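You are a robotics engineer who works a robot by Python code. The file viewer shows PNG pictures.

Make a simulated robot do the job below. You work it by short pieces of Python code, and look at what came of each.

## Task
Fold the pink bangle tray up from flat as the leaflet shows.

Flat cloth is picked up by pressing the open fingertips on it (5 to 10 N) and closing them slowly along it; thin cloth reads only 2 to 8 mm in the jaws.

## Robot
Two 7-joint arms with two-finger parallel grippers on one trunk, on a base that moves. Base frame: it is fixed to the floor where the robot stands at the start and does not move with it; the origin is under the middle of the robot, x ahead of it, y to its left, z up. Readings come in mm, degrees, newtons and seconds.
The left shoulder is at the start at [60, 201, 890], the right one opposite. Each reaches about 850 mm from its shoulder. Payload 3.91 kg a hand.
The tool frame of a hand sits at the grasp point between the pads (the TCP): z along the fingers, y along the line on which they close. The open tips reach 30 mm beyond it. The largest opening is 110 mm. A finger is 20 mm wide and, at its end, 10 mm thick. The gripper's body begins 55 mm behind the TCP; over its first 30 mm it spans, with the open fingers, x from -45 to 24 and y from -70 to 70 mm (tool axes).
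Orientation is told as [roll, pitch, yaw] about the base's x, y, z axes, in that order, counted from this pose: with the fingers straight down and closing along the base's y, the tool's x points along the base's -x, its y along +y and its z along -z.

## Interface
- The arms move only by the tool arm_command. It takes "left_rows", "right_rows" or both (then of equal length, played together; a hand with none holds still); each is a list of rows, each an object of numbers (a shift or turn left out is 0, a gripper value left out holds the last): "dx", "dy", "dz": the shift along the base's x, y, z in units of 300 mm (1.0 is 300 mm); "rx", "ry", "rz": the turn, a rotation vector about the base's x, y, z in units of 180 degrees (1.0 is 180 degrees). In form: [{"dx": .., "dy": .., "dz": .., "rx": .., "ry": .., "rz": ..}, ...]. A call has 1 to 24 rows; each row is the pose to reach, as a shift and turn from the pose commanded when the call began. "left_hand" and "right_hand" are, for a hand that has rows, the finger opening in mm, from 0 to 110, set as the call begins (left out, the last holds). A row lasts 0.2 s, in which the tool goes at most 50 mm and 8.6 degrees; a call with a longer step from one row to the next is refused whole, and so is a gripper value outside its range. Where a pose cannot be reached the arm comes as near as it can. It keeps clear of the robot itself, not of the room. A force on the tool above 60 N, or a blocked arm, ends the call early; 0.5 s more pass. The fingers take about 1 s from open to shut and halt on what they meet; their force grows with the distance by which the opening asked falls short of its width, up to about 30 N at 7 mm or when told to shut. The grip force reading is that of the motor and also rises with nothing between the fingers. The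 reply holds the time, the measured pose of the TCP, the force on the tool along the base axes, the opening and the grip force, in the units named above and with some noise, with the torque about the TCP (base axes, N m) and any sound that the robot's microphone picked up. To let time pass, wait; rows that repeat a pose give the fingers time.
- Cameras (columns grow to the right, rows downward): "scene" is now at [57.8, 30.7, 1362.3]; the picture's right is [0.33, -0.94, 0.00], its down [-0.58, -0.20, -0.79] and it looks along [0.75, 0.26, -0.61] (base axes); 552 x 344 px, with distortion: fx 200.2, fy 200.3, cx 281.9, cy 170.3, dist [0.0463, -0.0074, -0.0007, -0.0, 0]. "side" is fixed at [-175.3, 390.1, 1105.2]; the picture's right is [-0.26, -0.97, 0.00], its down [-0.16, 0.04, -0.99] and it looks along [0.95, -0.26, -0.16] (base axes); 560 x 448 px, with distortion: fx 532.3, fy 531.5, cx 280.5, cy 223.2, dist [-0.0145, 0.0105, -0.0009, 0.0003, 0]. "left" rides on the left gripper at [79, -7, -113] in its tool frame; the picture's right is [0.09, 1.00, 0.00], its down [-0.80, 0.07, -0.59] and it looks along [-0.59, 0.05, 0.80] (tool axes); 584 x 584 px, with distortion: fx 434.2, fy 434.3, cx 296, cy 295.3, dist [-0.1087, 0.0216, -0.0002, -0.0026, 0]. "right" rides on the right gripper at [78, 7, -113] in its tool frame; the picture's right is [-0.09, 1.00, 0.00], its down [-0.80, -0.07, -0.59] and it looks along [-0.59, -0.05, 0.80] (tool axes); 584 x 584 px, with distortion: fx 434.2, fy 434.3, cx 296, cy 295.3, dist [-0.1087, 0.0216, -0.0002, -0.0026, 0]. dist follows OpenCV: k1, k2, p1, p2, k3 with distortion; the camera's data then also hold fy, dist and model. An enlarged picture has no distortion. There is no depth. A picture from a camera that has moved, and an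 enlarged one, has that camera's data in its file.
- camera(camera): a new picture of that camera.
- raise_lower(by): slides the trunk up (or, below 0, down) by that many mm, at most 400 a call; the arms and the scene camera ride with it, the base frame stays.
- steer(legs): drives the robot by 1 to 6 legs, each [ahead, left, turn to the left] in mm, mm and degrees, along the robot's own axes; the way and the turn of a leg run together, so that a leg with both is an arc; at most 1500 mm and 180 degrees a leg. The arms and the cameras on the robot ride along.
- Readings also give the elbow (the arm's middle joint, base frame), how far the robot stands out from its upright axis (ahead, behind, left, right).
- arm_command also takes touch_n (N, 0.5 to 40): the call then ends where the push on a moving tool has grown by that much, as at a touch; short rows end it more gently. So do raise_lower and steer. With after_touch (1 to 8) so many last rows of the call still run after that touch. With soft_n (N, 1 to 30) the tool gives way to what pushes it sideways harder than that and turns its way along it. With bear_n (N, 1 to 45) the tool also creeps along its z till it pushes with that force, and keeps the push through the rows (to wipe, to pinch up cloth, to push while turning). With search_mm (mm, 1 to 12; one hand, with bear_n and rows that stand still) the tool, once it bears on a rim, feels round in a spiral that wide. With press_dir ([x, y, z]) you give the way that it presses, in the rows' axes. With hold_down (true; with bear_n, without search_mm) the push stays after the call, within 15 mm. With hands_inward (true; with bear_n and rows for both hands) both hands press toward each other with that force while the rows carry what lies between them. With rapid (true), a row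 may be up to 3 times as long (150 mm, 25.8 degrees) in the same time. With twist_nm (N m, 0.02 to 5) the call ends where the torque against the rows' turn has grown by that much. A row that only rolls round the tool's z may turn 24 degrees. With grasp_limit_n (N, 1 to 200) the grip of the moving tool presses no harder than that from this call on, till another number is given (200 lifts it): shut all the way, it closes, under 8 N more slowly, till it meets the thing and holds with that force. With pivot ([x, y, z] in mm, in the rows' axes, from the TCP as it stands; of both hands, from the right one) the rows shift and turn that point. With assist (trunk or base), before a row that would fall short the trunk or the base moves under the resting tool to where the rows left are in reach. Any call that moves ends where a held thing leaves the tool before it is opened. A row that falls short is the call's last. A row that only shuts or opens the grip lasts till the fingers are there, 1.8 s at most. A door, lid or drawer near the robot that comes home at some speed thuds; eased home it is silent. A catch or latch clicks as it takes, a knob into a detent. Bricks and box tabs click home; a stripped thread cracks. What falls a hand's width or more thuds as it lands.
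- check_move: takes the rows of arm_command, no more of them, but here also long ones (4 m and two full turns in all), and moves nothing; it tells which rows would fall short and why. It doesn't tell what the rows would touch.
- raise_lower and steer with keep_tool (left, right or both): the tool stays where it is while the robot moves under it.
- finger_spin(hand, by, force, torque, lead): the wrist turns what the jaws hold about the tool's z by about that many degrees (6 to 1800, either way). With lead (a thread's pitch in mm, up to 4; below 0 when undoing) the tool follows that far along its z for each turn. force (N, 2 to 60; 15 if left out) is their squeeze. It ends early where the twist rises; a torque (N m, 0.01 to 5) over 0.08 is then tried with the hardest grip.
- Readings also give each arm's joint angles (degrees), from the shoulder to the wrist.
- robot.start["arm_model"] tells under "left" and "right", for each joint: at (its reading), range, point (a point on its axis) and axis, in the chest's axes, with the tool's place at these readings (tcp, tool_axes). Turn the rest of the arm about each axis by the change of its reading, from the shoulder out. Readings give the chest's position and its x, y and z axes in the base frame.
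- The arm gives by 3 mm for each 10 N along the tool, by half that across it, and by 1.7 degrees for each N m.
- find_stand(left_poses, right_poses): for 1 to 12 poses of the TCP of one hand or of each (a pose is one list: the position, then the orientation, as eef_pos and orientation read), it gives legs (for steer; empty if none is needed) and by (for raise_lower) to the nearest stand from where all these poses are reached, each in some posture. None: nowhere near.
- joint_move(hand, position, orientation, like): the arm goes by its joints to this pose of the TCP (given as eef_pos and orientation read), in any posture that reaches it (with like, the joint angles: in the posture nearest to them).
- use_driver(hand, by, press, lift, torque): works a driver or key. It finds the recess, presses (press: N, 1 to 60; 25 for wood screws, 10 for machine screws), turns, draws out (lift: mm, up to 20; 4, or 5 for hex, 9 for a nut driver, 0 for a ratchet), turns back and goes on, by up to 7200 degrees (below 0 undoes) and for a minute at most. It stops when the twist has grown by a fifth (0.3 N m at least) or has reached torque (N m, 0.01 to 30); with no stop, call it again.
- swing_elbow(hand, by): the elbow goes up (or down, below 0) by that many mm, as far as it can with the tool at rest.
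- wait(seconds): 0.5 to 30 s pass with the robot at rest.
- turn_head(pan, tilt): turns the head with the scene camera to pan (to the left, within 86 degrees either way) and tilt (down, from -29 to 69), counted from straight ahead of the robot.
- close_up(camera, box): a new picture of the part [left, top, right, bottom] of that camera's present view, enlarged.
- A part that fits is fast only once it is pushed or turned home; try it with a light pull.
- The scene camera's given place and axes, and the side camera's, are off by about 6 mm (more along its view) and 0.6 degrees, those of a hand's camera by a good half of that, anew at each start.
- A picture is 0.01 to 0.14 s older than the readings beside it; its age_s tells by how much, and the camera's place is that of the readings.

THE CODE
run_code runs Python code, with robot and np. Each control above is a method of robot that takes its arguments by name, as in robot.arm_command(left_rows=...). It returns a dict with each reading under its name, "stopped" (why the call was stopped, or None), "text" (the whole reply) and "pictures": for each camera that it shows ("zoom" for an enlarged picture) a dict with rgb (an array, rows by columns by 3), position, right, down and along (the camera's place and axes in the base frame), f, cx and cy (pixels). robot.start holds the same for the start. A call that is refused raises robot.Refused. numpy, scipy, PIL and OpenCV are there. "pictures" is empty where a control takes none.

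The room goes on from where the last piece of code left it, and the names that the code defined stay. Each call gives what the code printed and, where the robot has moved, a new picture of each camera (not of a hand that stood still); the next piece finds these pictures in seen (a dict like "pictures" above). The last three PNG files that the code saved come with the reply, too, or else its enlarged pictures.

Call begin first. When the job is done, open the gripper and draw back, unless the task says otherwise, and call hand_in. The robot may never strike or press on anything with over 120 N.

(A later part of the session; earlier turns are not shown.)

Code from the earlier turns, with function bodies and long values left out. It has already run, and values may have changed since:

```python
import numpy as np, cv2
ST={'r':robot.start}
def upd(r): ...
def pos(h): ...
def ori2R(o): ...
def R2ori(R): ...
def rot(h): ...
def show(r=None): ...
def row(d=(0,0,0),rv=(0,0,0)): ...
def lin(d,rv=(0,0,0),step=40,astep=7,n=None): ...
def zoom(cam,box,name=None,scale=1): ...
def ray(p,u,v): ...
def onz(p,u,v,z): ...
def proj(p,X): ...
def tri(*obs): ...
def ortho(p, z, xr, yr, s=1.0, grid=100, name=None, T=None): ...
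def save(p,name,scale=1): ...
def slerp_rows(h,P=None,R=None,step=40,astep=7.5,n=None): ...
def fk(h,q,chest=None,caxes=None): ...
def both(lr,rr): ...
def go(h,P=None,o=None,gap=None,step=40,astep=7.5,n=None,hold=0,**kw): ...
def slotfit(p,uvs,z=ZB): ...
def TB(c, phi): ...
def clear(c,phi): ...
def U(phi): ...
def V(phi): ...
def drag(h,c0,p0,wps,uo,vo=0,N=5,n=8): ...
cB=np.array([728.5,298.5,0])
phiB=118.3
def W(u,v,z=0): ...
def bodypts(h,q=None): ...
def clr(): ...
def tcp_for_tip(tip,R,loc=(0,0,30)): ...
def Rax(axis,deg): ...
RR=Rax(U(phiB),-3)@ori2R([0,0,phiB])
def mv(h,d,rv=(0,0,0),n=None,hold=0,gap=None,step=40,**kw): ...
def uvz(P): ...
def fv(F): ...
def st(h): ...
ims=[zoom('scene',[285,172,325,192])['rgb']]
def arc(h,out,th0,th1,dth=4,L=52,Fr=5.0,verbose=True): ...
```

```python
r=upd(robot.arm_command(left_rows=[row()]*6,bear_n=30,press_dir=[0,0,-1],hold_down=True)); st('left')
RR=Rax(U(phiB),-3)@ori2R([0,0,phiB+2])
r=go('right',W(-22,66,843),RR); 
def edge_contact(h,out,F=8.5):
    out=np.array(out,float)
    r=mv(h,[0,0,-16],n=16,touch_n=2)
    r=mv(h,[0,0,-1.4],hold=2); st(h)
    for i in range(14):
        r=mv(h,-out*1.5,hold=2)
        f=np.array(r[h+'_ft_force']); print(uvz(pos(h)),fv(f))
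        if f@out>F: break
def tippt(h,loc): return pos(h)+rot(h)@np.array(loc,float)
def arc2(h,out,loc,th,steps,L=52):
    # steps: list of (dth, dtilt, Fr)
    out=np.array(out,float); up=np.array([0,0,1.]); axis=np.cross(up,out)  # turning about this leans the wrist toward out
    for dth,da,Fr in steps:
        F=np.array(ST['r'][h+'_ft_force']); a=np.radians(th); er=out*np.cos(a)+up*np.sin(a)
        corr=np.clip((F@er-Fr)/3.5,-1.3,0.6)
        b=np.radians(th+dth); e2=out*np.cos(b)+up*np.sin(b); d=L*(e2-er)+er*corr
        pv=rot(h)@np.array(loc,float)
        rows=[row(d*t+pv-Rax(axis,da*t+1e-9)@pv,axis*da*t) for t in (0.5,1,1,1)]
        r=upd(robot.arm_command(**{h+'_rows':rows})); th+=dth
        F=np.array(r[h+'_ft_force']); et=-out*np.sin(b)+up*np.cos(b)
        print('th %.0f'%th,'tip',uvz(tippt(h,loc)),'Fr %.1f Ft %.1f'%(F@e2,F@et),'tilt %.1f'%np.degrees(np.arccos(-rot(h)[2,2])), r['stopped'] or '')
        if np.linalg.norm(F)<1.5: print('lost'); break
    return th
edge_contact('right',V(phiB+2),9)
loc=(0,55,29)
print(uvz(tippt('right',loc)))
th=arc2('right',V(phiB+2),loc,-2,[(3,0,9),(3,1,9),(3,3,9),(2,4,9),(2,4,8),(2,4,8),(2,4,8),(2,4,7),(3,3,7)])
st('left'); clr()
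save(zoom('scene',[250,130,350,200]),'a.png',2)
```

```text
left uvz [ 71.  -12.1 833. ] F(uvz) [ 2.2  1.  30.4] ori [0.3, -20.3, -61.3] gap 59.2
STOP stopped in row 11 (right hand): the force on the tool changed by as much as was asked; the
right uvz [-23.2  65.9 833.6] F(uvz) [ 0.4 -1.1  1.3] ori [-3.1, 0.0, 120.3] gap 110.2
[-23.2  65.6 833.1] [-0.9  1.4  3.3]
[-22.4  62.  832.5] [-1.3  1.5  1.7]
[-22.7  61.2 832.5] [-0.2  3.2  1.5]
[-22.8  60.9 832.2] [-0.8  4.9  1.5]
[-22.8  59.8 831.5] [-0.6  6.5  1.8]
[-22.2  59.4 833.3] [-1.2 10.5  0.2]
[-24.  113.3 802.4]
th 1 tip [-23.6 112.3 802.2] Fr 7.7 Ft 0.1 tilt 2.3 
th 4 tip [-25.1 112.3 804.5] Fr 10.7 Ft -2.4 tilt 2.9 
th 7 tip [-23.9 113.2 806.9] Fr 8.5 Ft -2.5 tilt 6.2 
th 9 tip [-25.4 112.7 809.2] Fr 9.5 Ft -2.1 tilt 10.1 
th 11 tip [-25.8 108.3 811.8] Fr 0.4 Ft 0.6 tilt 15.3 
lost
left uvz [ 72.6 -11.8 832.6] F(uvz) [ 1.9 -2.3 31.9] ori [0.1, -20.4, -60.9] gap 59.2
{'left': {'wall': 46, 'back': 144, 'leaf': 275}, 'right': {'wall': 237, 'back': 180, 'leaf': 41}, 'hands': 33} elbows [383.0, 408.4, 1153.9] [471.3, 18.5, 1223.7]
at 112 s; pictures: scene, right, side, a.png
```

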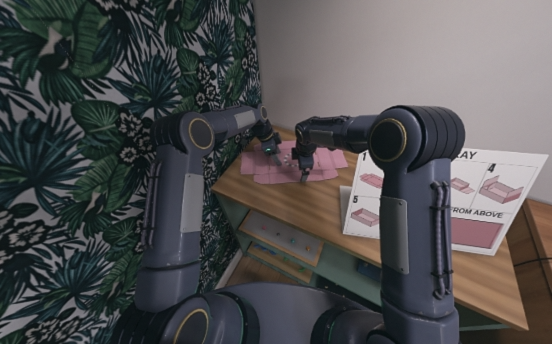

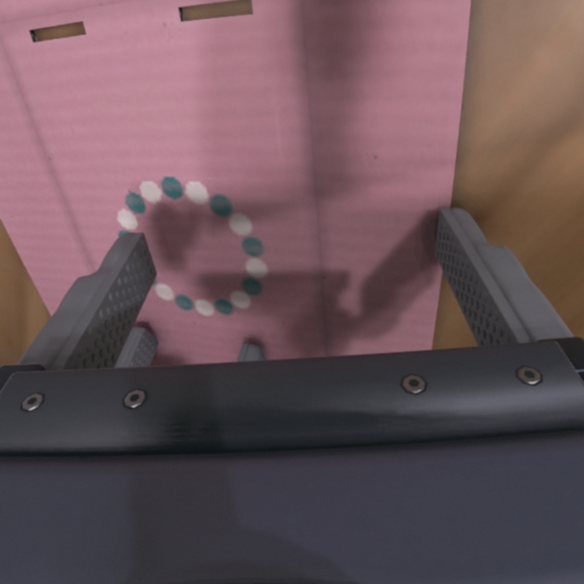

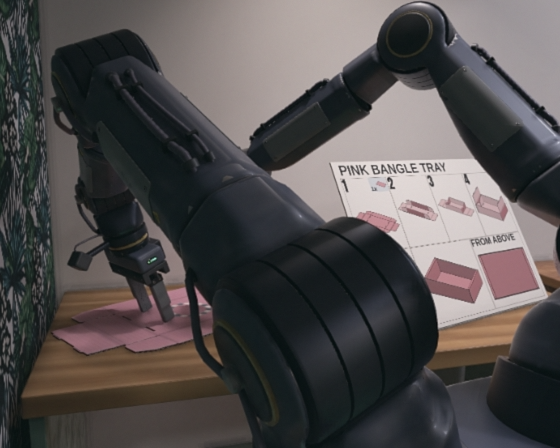

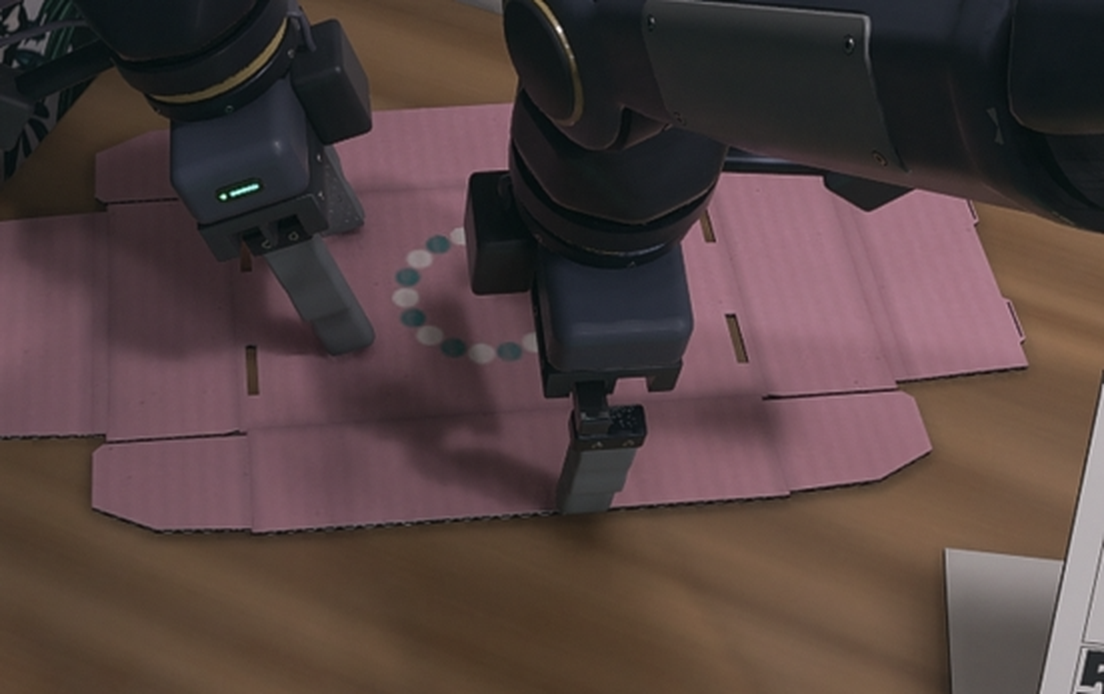

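```python
r=go('right',W(-40,90,900),ori2R([0,0,phiB]))
r=go('right',[600,170,1080],[0,0,100]); clr()
r=mv('left',[0,0,12],n=3); r=mv('left',[0,0,-14],n=10,touch_n=2); st('left')
pa=robot.camera(camera='left')['pictures']['left']
rows=[row()]*3+lin([-18,0,0],n=6)
r=upd(robot.arm_command(left_rows=rows,bear_n=8,press_dir=[0,0,-1])); st('left'); print(r['left_ft_force']); clr()
pb=robot.camera(camera='left')['pictures']['left']
save(np.hstack([pa['rgb'],pb['rgb']]),'a.png')
```

```text
{'left': {'wall': 46, 'back': 143, 'leaf': 274}, 'right': {'wall': 318, 'back': 235, 'leaf': 90}, 'hands': 164} elbows [383.0, 408.4, 1153.9] [394.0, -64.7, 1298.9]
STOP stopped in row 3 (left hand): the force on the tool changed by as much as was asked; the c
left uvz [ 72.1  -9.4 834.8] F(uvz) [ 0.2 -0.2 -0.3] ori [0.2, -20.1, -61.5] gap 59.5
left uvz [ 80.8   5.6 834.5] F(uvz) [-1.8 -2.5  9. ] ori [0.3, -20.4, -61.4] gap 59.1
[3.1, -0.4, 9.0]
{'left': {'wall': 45, 'back': 164, 'leaf': 272}, 'right': {'wall': 316, 'back': 236, 'leaf': 90}, 'hands': 168} elbows [370.8, 413.9, 1170.9] [392.4, -66.9, 1295.8]
at 120 s; pictures: scene, right, left, side, a.png
```

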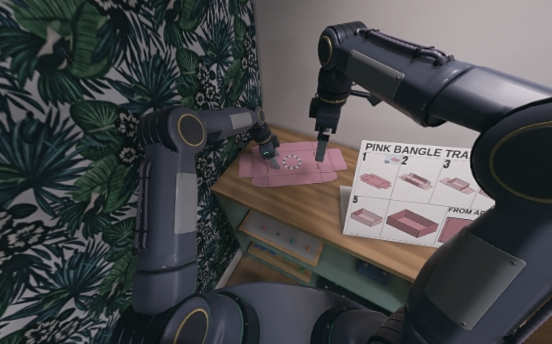

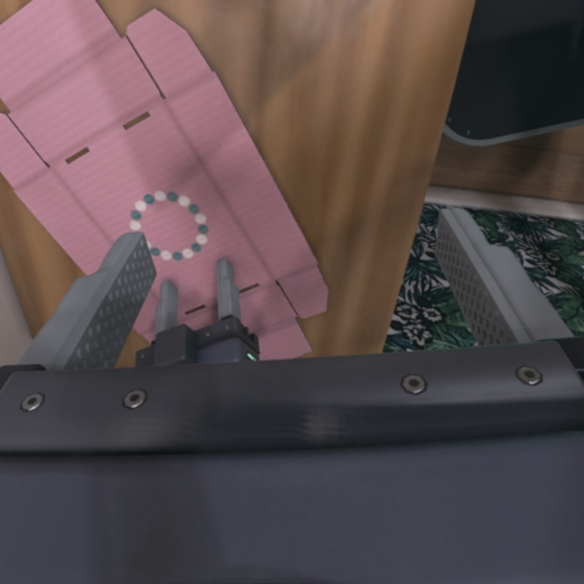

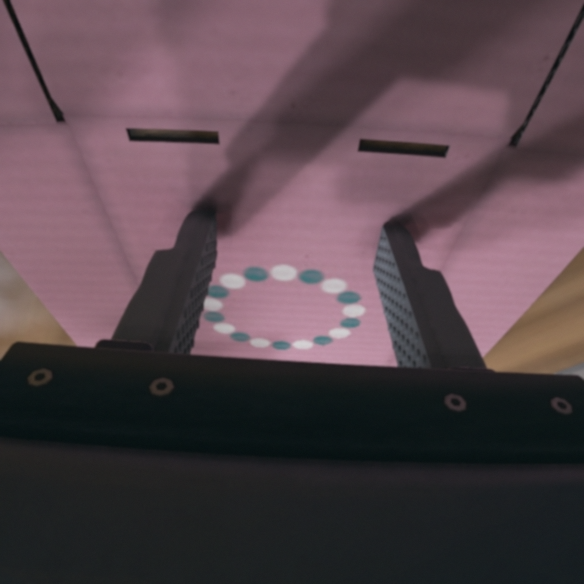

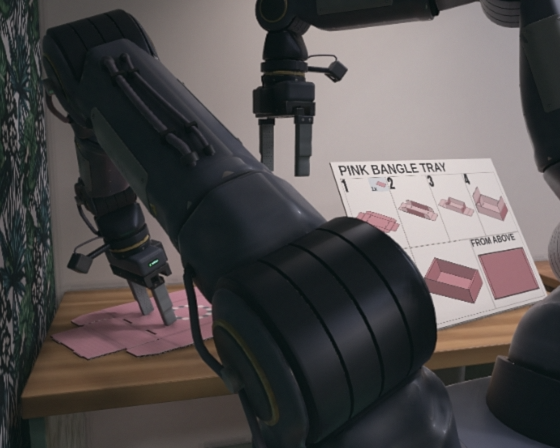

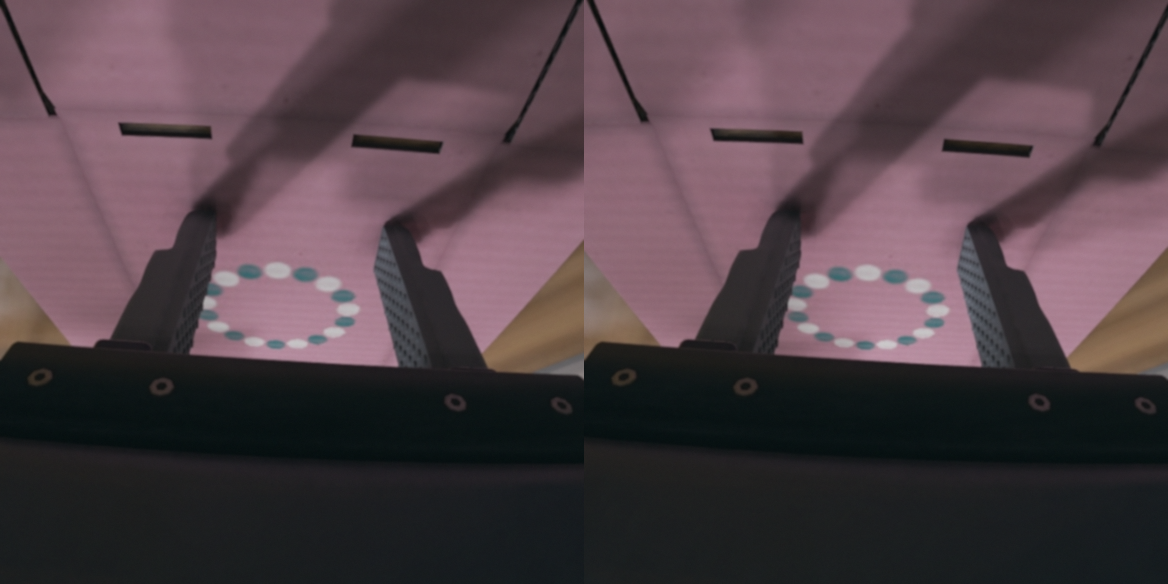

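```python
def fitpose(p,pairs,z=803.3,setg=True):
    global cB,phiB
    A=np.array([m for m,_ in pairs],float); B=np.array([onz(p,*px,z)[:2] for _,px in pairs])
    a0,b0=A.mean(0),B.mean(0); H=(A-a0).T@(B-b0)
    ang=np.arctan2(H[0,1]-H[1,0],H[0,0]+H[1,1]); Rm=np.array([[np.cos(ang),-np.sin(ang)],[np.sin(ang),np.cos(ang)]])
    c=b0-Rm@a0; res=np.linalg.norm(A@Rm.T+c-B,axis=1)
    print('centre',c,'phi %.1f'%(np.degrees(ang)%360),'res',res)
    if setg: cB=np.array([c[0],c[1],0]); phiB=np.degrees(ang)%360
ZB=803.3; ZT=800.5
pr=robot.camera(camera='right')['pictures']['right']
fitpose(pr,[((-102.4,35),(137,120.5)),((-102.4,-35),(77.5,155)),((102.4,35),(248.5,287)),((102.4,-35),(195.5,309.5))])
print(clear(cB,phiB))
print([onz(pr,u,v,ZT) for u,v in [(476,0),(436,160),(385,345)]])
print(onz(pr,0,262,ZT),onz(pr,30,330,ZT))
```

```text
centre [717.5 303.2] phi 120.9 res [2.3 1.7 2.5 1.5]
(np.float64(15.76855808833318), np.float64(30.478181429265874), 29.064670108600826)
[array([466.7,  79.9, 800.5]), array([466.3, 211.9, 800.5]), array([466.1, 445.8, 800.5])]
[914.3 363.1 800.5] [907.  462.4 800.5]
at 120 s; pictures: none, as the robot has not moved
```

```python
r=mv('left',[0,0,45])
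RL=ori2R([0,-22,15])
r=go('left',tcp_for_tip(W(70,-80,ZB+50),RL,(10,0,30)),RL,gap=0); clr()
r=go('left',tcp_for_tip(W(85,-131,ZB+12),RL,(10,0,30)),RL); clr(); show()
r=mv('left',[0,0,-20],n=16,touch_n=2); print(tippt('left',(10,0,30))); clr()
```

```text
{'left': {'wall': 61, 'back': 143, 'leaf': 235}, 'right': {'wall': 316, 'back': 236, 'leaf': 90}, 'hands': 87} elbows [388.5, 317.8, 1191.3] [392.4, -66.9, 1295.8]
{'left': {'wall': 20, 'back': 107, 'leaf': 260}, 'right': {'wall': 316, 'back': 236, 'leaf': 90}, 'hands': 111} elbows [421.0, 345.6, 1127.1] [393.3, -66.8, 1300.9]
left [784.6, 442.9, 846.1] [0.2, -21.6, 14.9] F [0.5, 0.4, 0.2] T [0.05, 0.02, 0.01] gap 0.0 gf 21.2
right [599.0, 169.9, 1081.6] [0.0, 0.2, 100.1] F [-0.1, 0.2, -0.3] T [0.04, -0.01, 0.01] gap 110.2 gf 0.0
stopped: None t 124.3
STOP stopped in row 14 (left hand): the force on the tool changed by as much as was asked; the 
[786.5 443.  799.3]
{'left': {'wall': 20, 'back': 107, 'leaf': 260}, 'right': {'wall': 316, 'back': 236, 'leaf': 90}, 'hands': 110} elbows [424.2, 344.8, 1120.9] [392.8, -66.7, 1297.9]
at 128 s; pictures: scene, left, side
```

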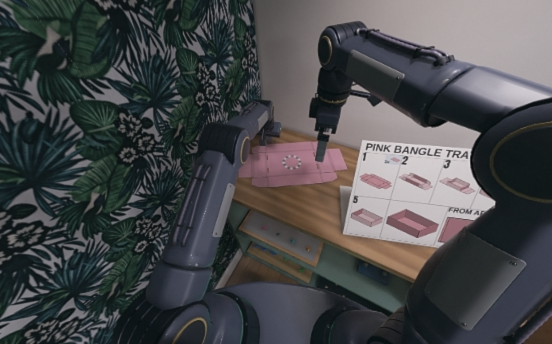

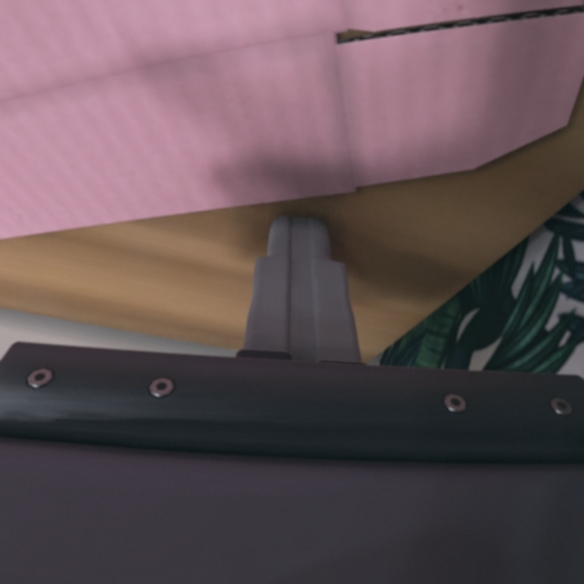

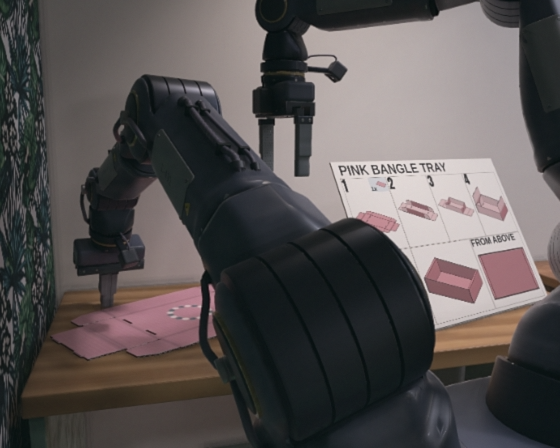

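```python
rows=[row()]*2+lin([-75,-6,0],n=15)
r=upd(robot.arm_command(left_rows=rows,bear_n=2.5,press_dir=[0,0,-1])); show(); clr()
pr=robot.camera(camera='right')['pictures']['right']; save(pr,'a.png',2)
```

```text
left [710.1, 436.1, 831.9] [0.1, -21.9, 14.9] F [0.7, -0.3, 3.7] T [-0.02, -0.08, 0.0] gap 0.0 gf 20.8
right [599.1, 169.8, 1081.6] [0.0, 0.2, 100.1] F [0.4, -0.4, 0.9] T [0.02, 0.02, -0.02] gap 110.2 gf 0.0
stopped: None t 131.4
{'left': {'wall': 25, 'back': 182, 'leaf': 273}, 'right': {'wall': 316, 'back': 236, 'leaf': 90}, 'hands': 124} elbows [382.2, 343.4, 1193.0] [392.8, -66.7, 1297.9]
at 131 s; pictures: scene, left, side, a.png
```

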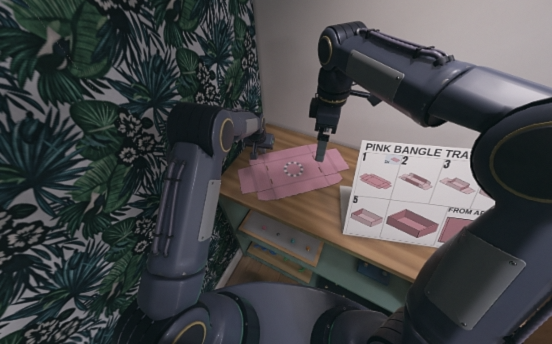

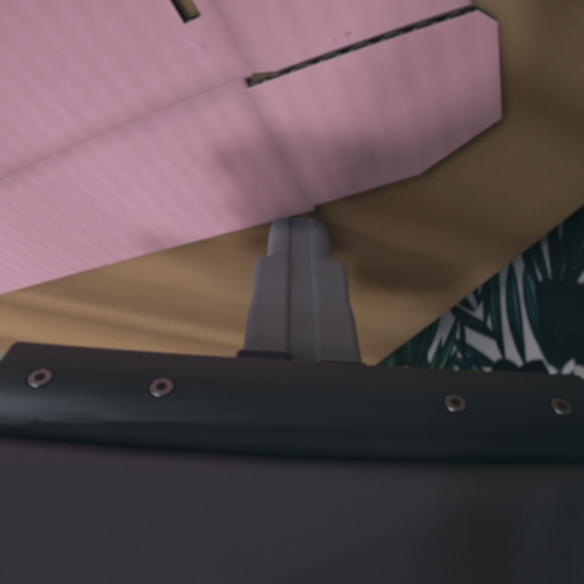

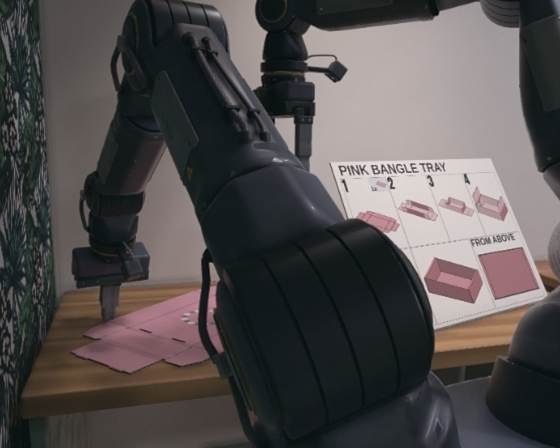

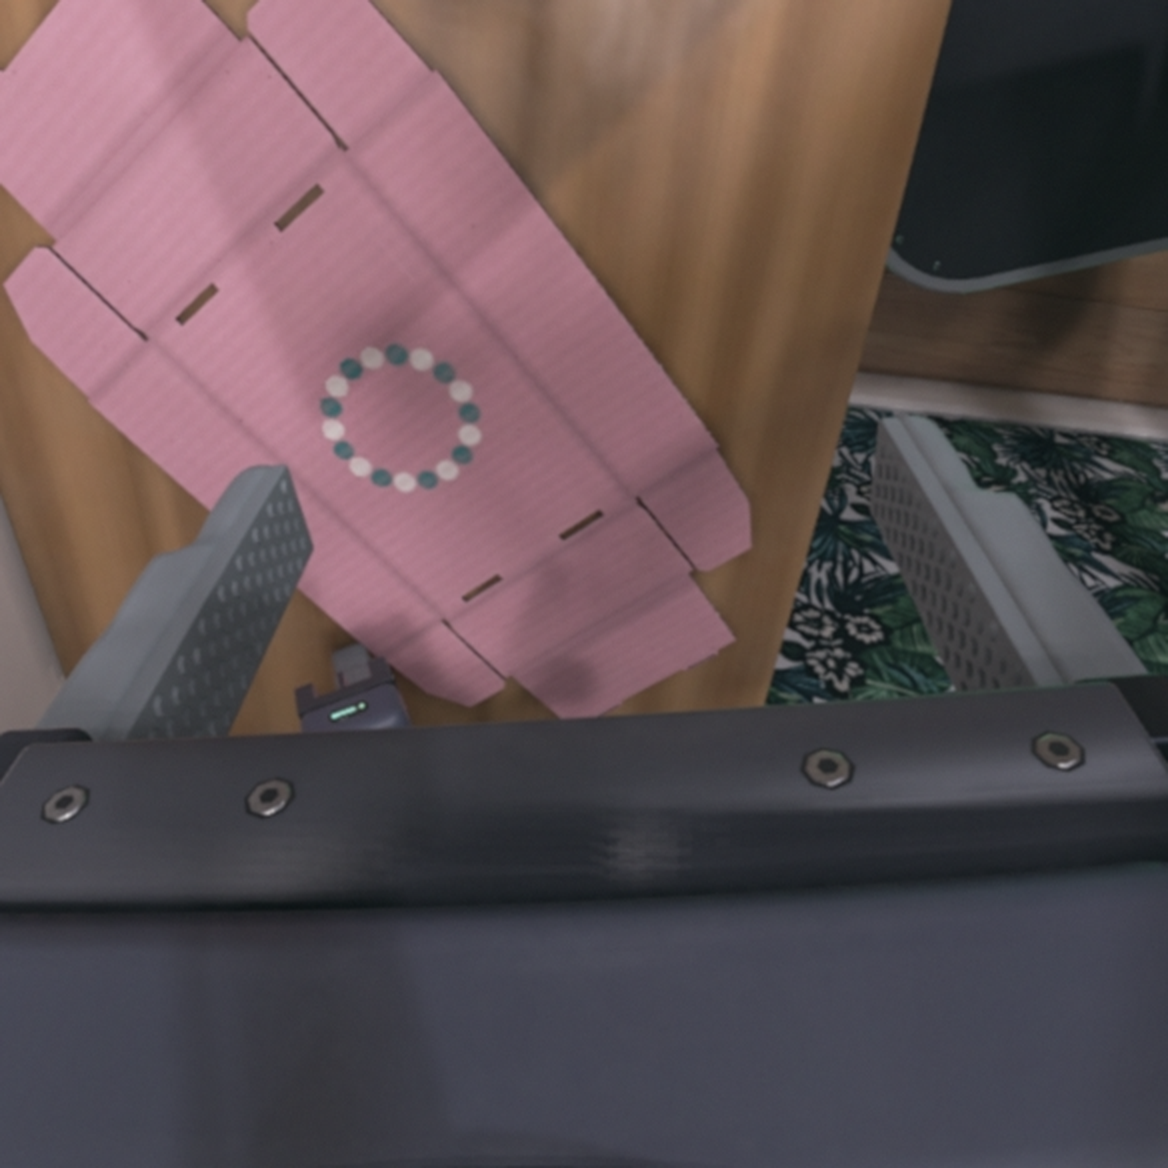

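```python
fitpose(pr,[((-102.4,35),(299/2,208/2)),((-102.4,-35),(197/2,304.5/2)),((102.4,35),(581/2,525/2)),((102.4,-35),(482/2,588/2))])
for x in range(680,520,-20):
    y=cB[1]+min(680-x,60)*0.4
    print(x,y,np.round(clear((x,y),phiB)))
```

```text
centre [685.4 282.9] phi 131.8 res [1.6 1.6 1.6 1.6]
680 282.89475580636895 [51. 49.  9.]
660 290.89475580636895 [43. 69. 10.]
640 298.89475580636895 [35. 89. 18.]
620 306.89475580636895 [ 27. 109.  31.]
600 306.89475580636895 [ 27. 129.  18.]
580 306.89475580636895 [ 27. 149.  12.]
560 306.89475580636895 [ 27. 169.  18.]
540 306.89475580636895 [ 27. 189.  25.]
at 131 s; pictures: none, as the robot has not moved
```

```python
r=mv('left',[5,3,40])
RL=ori2R([0,0,phiB-90])
r=go('left',W(0,0,860),RL,gap=100); clr()
r=go('left',W(0,0,840),RL)
r=mv('left',[0,0,-12],n=10,touch_n=2); st('left')
rows=[row()]*3+[row(np.array([-55,27,0])*t) for t in np.linspace(0.1,1,10)]
r=upd(robot.arm_command(left_rows=rows,bear_n=8,press_dir=[0,0,-1])); show(); clr()
pl=robot.camera(camera='left')['pictures']['left']
ortho(pl,ZB,(500,800),(130,480),2,grid=50,name='a.png')
```

```text
{'left': {'wall': 176, 'back': 155, 'leaf': 143}, 'right': {'wall': 316, 'back': 236, 'leaf': 90}, 'hands': 15} elbows [394.6, 259.3, 1181.9] [392.8, -66.7, 1297.9]
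STOP stopped in row 8 (left hand): the force on the tool changed by as much as was asked; the c
left uvz [ -2.6   2.4 833.6] F(uvz) [ 0.4  0.4 -0.8] ori [0.0, 0.0, 41.8] gap 100.3
left [631.2, 306.4, 832.5] [0.0, -0.1, 41.8] F [2.5, -2.0, 7.5] T [0.05, 0.03, -0.01] gap 99.9 gf 0.1
right [599.1, 169.4, 1081.5] [0.0, 0.1, 100.1] F [0.3, -0.1, 0.2] T [0.01, 0.03, -0.01] gap 110.2 gf 0.2
stopped: None t 139.9
{'left': {'wall': 154, 'back': 212, 'leaf': 168}, 'right': {'wall': 316, 'back': 236, 'leaf': 89}, 'hands': 41} elbows [371.4, 270.7, 1214.0] [392.8, -66.7, 1297.9]
at 140 s; pictures: scene, left, side, a.png
```

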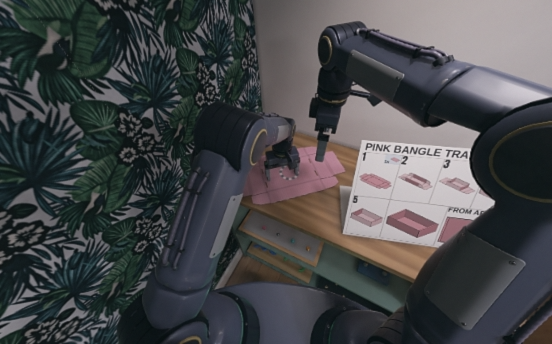

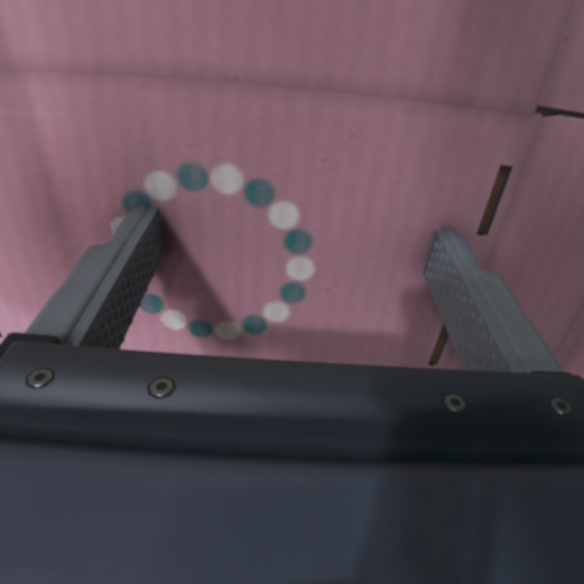

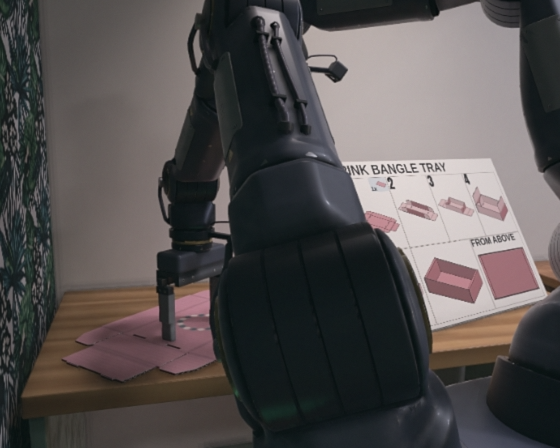

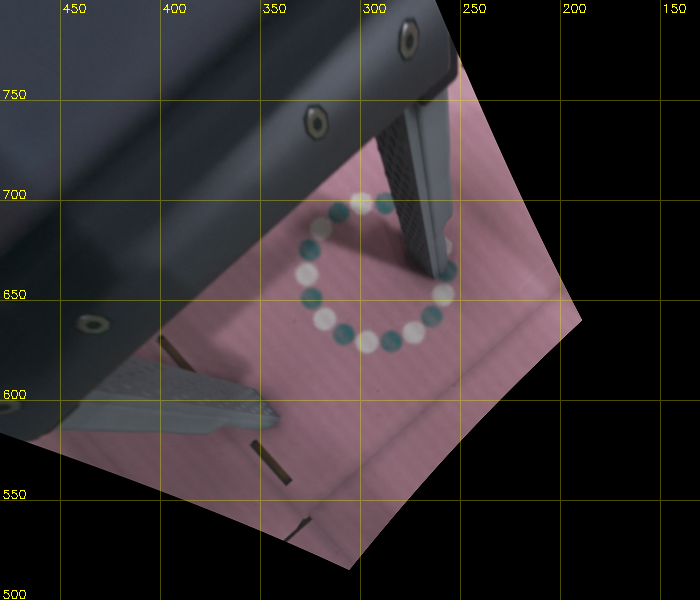

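```python
cB=np.array([664,292,0.]); phiB=132
r=mv('left',[0,0,20])
r=go('right',[540,110,1100],[0,0,90]); 
RL=ori2R([0,-20,phiB-180])
r=go('left',tcp_for_tip(W(10,0,ZB+20),RL),RL,gap=60); clr()
r=mv('left',[0,0,-22],n=14,touch_n=2); st('left')
rows=[row()]*3+[row(np.array([-38,17,0])*t) for t in np.linspace(0.1,1,10)]
r=upd(robot.arm_command(left_rows=rows,bear_n=8,press_dir=[0,0,-1])); show(); clr()
pl=robot.camera(camera='left')['pictures']['left']
ortho(pl,ZB,(500,800),(130,480),2,grid=50,name='a.png')
```

```text
{'left': {'wall': 78, 'back': 209, 'leaf': 196}, 'right': {'wall': 378, 'back': 293, 'leaf': 76}, 'hands': 170} elbows [343.2, 393.0, 1216.4] [343.5, -131.6, 1314.4]
STOP stopped in row 12 (left hand): the force on the tool changed by as much as was asked; the 
left uvz [ 20.1  -1.4 834.8] F(uvz) [-0.3 -0.3 -0.2] ori [-0.1, -19.9, -47.7] gap 60.4
left [615.6, 323.9, 834.2] [0.1, -20.2, -47.8] F [3.3, -2.2, 7.1] T [-0.08, -0.05, 0.05] gap 60.4 gf 0.0
right [540.5, 110.4, 1098.6] [0.0, 0.0, 90.1] F [-0.7, -0.5, -0.6] T [0.0, 0.02, 0.01] gap 110.2 gf 0.2
stopped: None t 150.7
{'left': {'wall': 60, 'back': 245, 'leaf': 215}, 'right': {'wall': 378, 'back': 293, 'leaf': 76}, 'hands': 190} elbows [323.7, 413.4, 1222.6] [343.5, -131.6, 1314.4]
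at 151 s; pictures: scene, right, left, side, a.png
```

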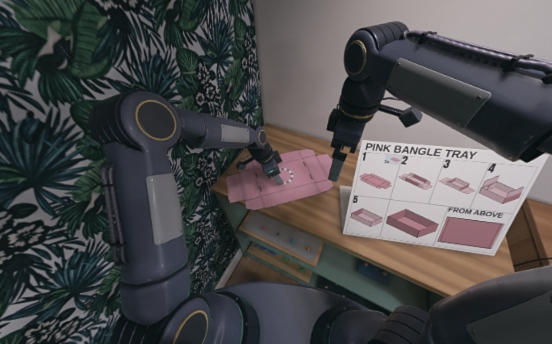

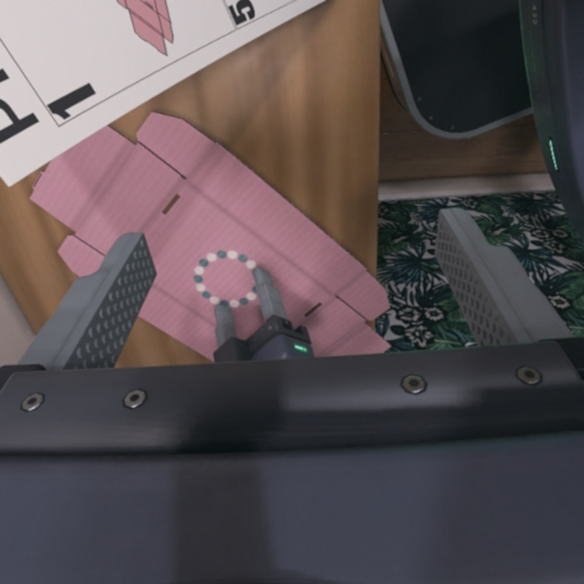

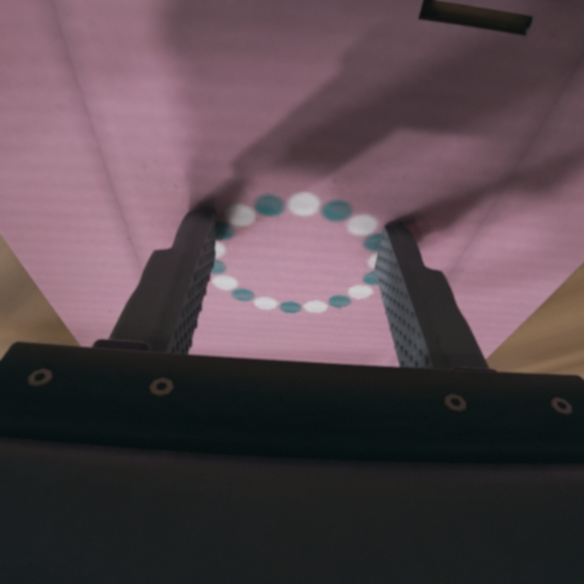

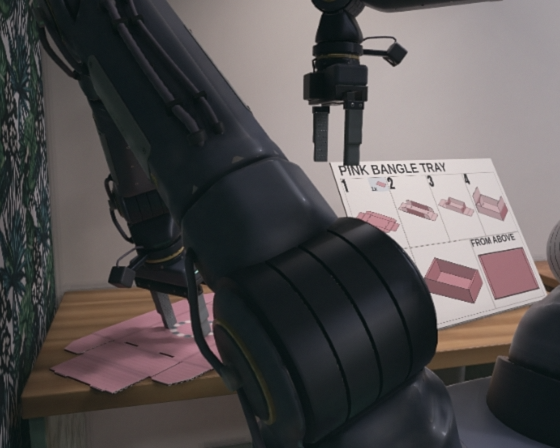

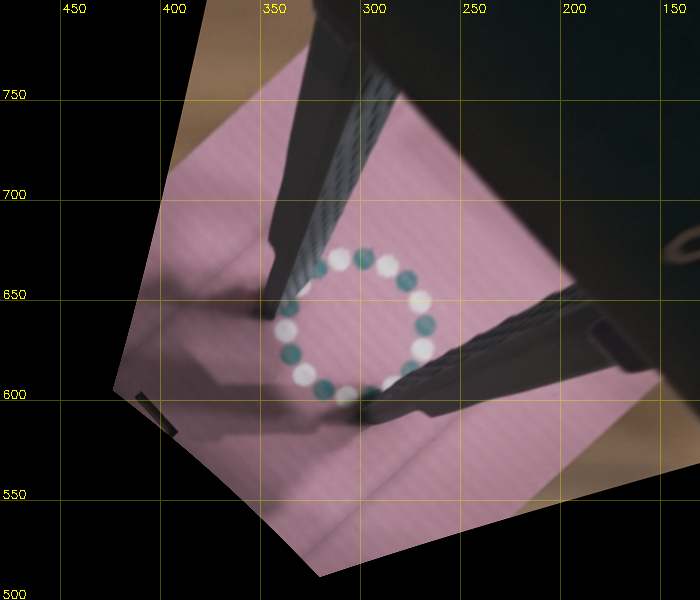

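```python
cB=np.array([636,302,0.]); phiB=132
r=mv('left',[0,0,40])
r=go('left',[640,300,900],[0,-20,10]); clr()
r=go('right',[540,150,1180],[0,0,90]); clr()
r=upd(robot.steer(legs=[[-70,10,0]])); print(r['robot x, y, heading'], r['stopped']); clr()
RL=ori2R([0,-20,10])
r=go('left',tcp_for_tip([665,302,ZB+15],RL,(10,0,30)),RL); clr()
r=mv('left',[0,0,-22],n=14,touch_n=2); st('left')
rows=[row()]*3+[row(np.array([-70,10,0])*t) for t in np.linspace(0.1,1,10)]
r=upd(robot.arm_command(left_rows=rows,bear_n=8,press_dir=[0,0,-1])); show(); clr()
pl=robot.camera(camera='left')['pictures']['left']
ortho(pl,ZB,(450,750),(130,480),2,grid=50,name='a.png')
```

```text
{'left': {'wall': 156, 'back': 252, 'leaf': 152}, 'right': {'wall': 378, 'back': 293, 'leaf': 76}, 'hands': 80} elbows [313.3, 287.2, 1268.5] [343.5, -131.6, 1314.4]
{'left': {'wall': 155, 'back': 253, 'leaf': 152}, 'right': {'wall': 338, 'back': 293, 'leaf': 164}, 'hands': 69} elbows [309.3, 287.2, 1270.5] [357.5, -95.9, 1310.8]
[61.8, 54.5, 20.0] None
{'left': {'wall': 170, 'back': 318, 'leaf': 139}, 'right': {'wall': 353, 'back': 358, 'leaf': 181}, 'hands': 70} elbows [244.7, 272.3, 1265.2] [290.9, -107.4, 1310.8]
{'left': {'wall': 158, 'back': 232, 'leaf': 164}, 'right': {'wall': 354, 'back': 361, 'leaf': 183}, 'hands': 72} elbows [317.2, 276.4, 1199.9] [291.3, -113.5, 1310.2]
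STOP stopped in row 13 (left hand): the force on the tool changed by as much as was asked; the 
left uvz [-16.8 -18.7 835.1] F(uvz) [0.8 0.2 0.2] ori [0.1, -20.2, 10.1] gap 60.4
left [594.0, 310.5, 834.2] [0.0, -20.8, 10.2] F [2.8, -0.2, 6.4] T [0.05, -0.11, -0.06] gap 60.4 gf 0.1
right [471.1, 134.4, 1179.3] [0.1, 0.0, 90.1] F [0.7, -0.2, 0.3] T [0.0, 0.04, 0.0] gap 110.2 gf 0.0
stopped: None t 163.0
{'left': {'wall': 148, 'back': 300, 'leaf': 168}, 'right': {'wall': 354, 'back': 361, 'leaf': 183}, 'hands': 88} elbows [288.0, 282.1, 1230.2] [288.0, -107.5, 1313.5]
at 163 s; pictures: scene, right, left, side, a.png
```

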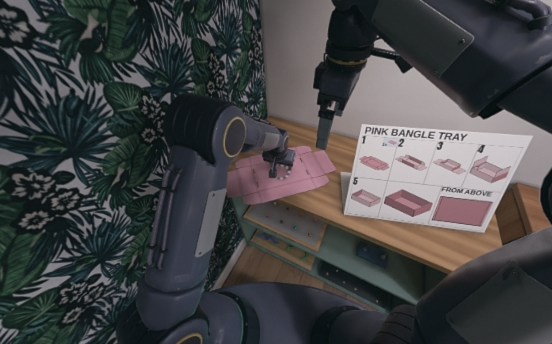

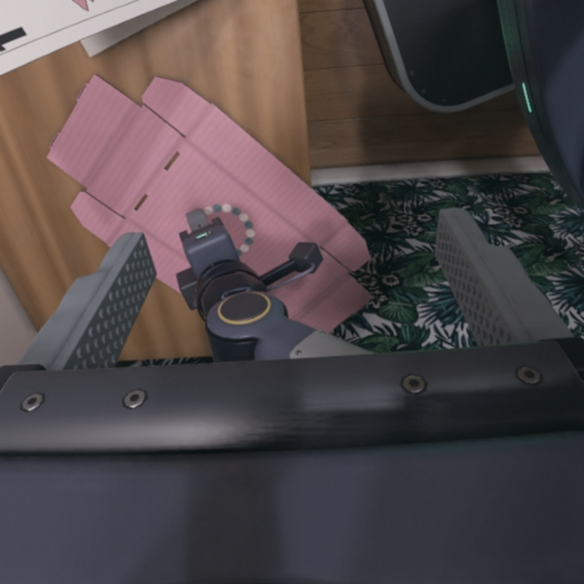

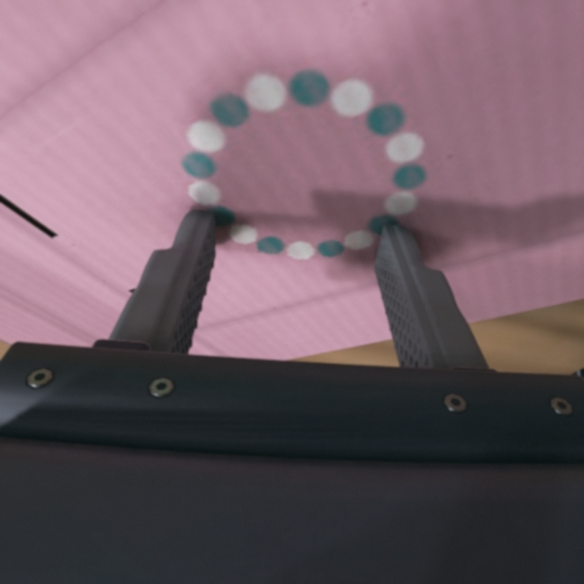

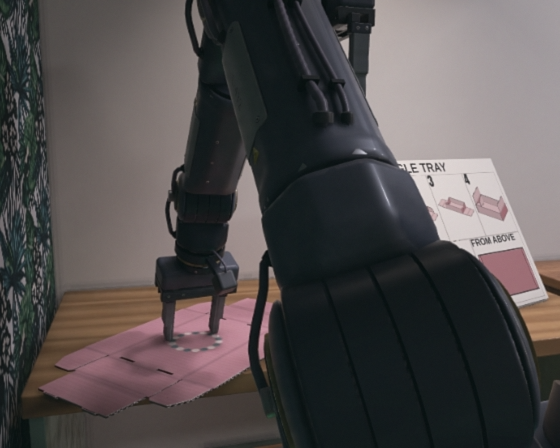

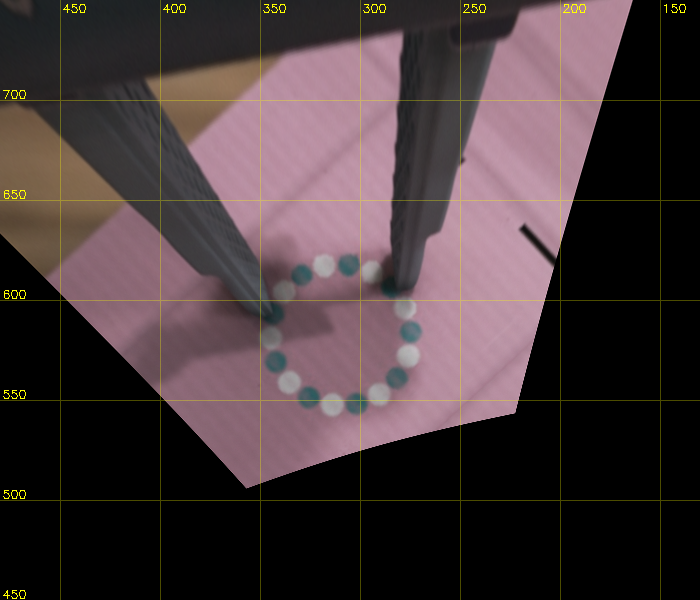

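```python
rows=[row()]*2+[row(np.array([-50,-3,0])*t) for t in np.linspace(0.1,1,8)]
r=upd(robot.arm_command(left_rows=rows,bear_n=8,press_dir=[0,0,-1])); show(); clr()
r=mv('left',[0,0,60])
pl=robot.camera(camera='left')['pictures']['left']
pr=robot.camera(camera='right')['pictures']['right']
ortho(pl,ZB,(350,750),(100,540),2,grid=50,name='a.png')
ortho(pr,ZB,(350,750),(100,540),2,grid=50,name='b.png')
```

```text
left [544.7, 309.2, 835.2] [0.0, -20.7, 10.1] F [2.5, 0.4, 7.4] T [0.05, -0.11, 0.01] gap 60.4 gf 0.0
right [471.0, 134.5, 1179.3] [0.1, 0.0, 90.1] F [0.5, 0.1, -1.2] T [-0.01, 0.02, -0.02] gap 110.2 gf 0.0
stopped: None t 165.5
{'left': {'wall': 151, 'back': 350, 'leaf': 168}, 'right': {'wall': 355, 'back': 360, 'leaf': 182}, 'hands': 96} elbows [256.7, 282.4, 1254.5] [288.0, -107.5, 1313.5]
at 167 s; pictures: scene, left, side, a.png, b.png
```

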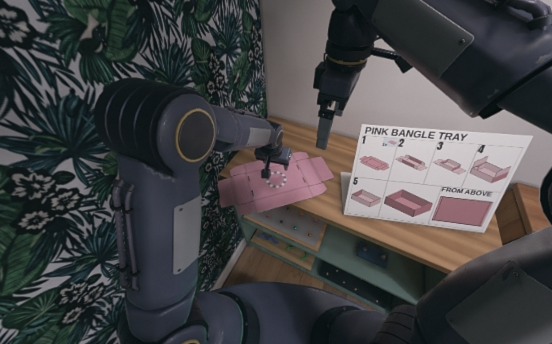

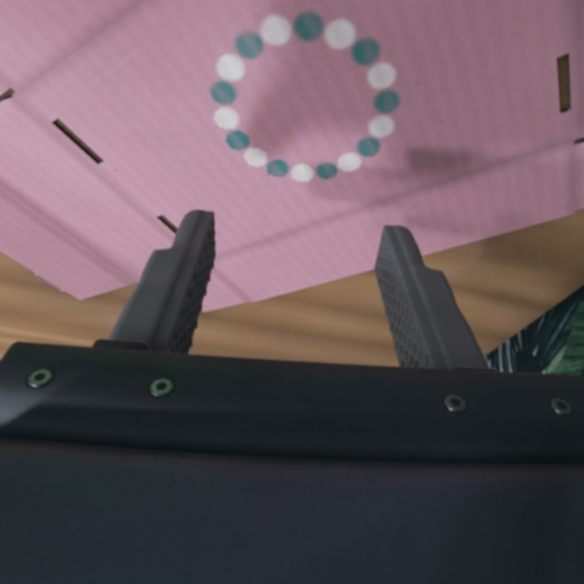

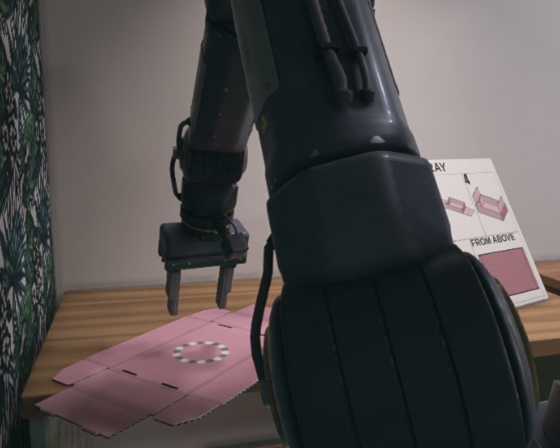

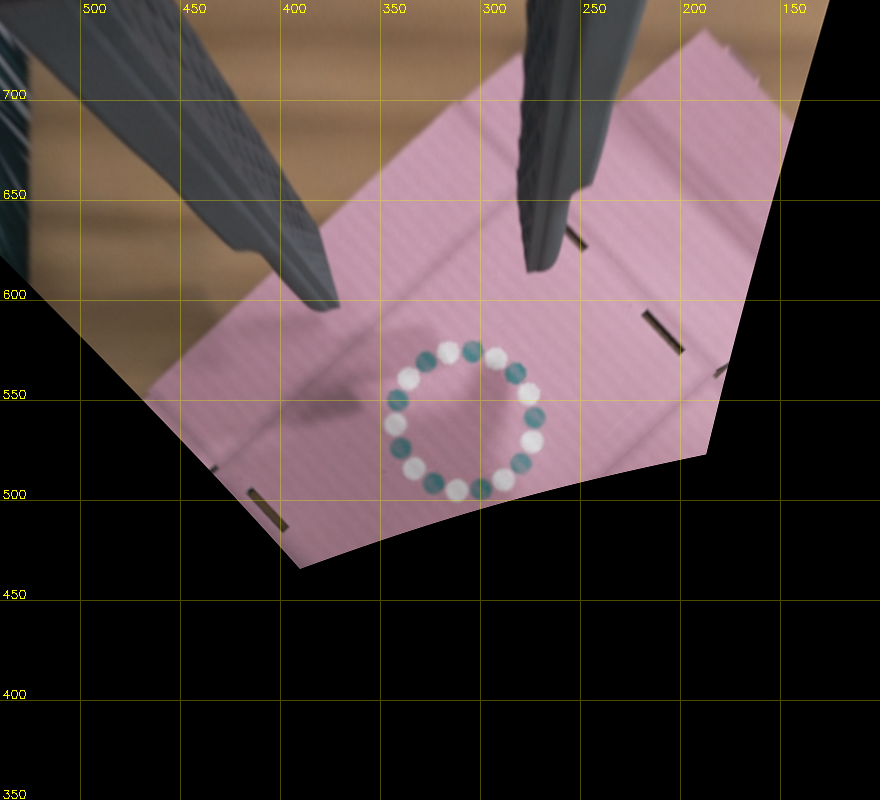

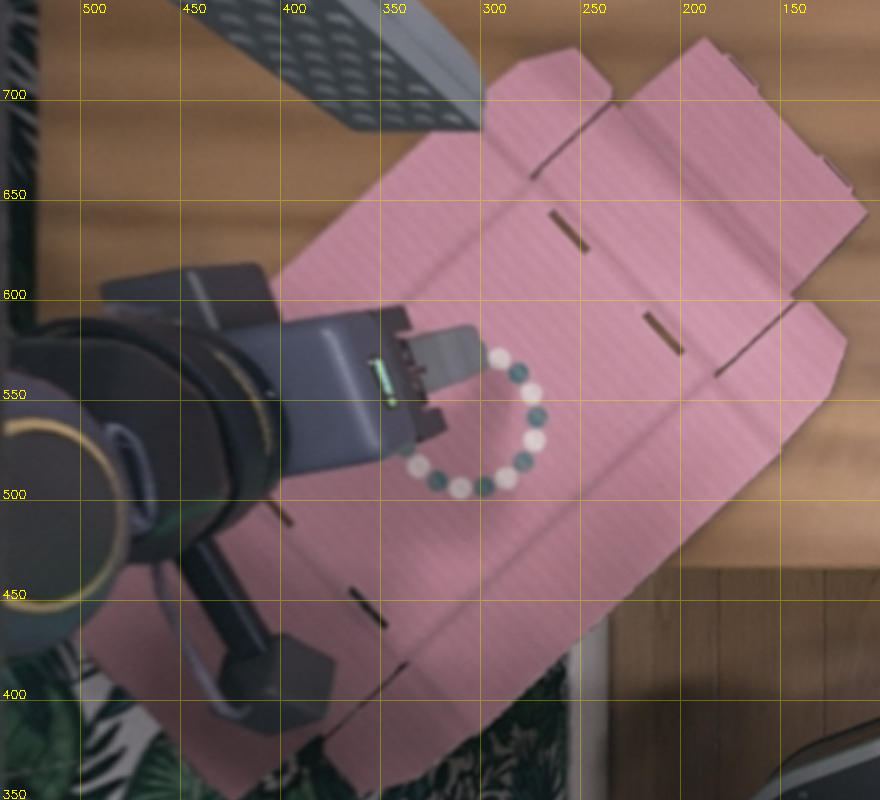

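```python
cB=np.array([539.5,307.5,0.]); phiB=132.7
RL=ori2R([0,-15,phiB+90-360])
r=go('left',[545,305,900],[0,0,-60],gap=0); clr()
r=go('left',tcp_for_tip(W(15,2,ZB+25),RL),RL); clr(); print(r['left_joint angles'])
RR=ori2R([0,-40,phiB-90])
P1=tcp_for_tip(W(55,150,ZB+60),RR)
print(P1, robot.check_move(right_rows=slerp_rows('right',P1,RR))['text'])
P2=tcp_for_tip(W(55,125,ZB-25),RR)
print(P2, robot.check_move(right_rows=slerp_rows('right',P2,RR))['text'])
```

```text
{'left': {'wall': 135, 'back': 290, 'leaf': 188}, 'right': {'wall': 355, 'back': 361, 'leaf': 183}, 'hands': 108} elbows [260.1, 338.1, 1244.5] [288.0, -107.5, 1313.5]
{'left': {'wall': 61, 'back': 279, 'leaf': 201}, 'right': {'wall': 353, 'back': 361, 'leaf': 183}, 'hands': 189} elbows [289.1, 412.7, 1178.7] [288.0, -107.5, 1313.5]
[-2.6, 54.3, 16.4, 70.0, -23.7, 75.9, -131.2]
[377.8 233.1 886.3] every row is in reach
[396.2 250.1 801.3] every row is in reach
at 172 s; pictures: scene, left, side
```

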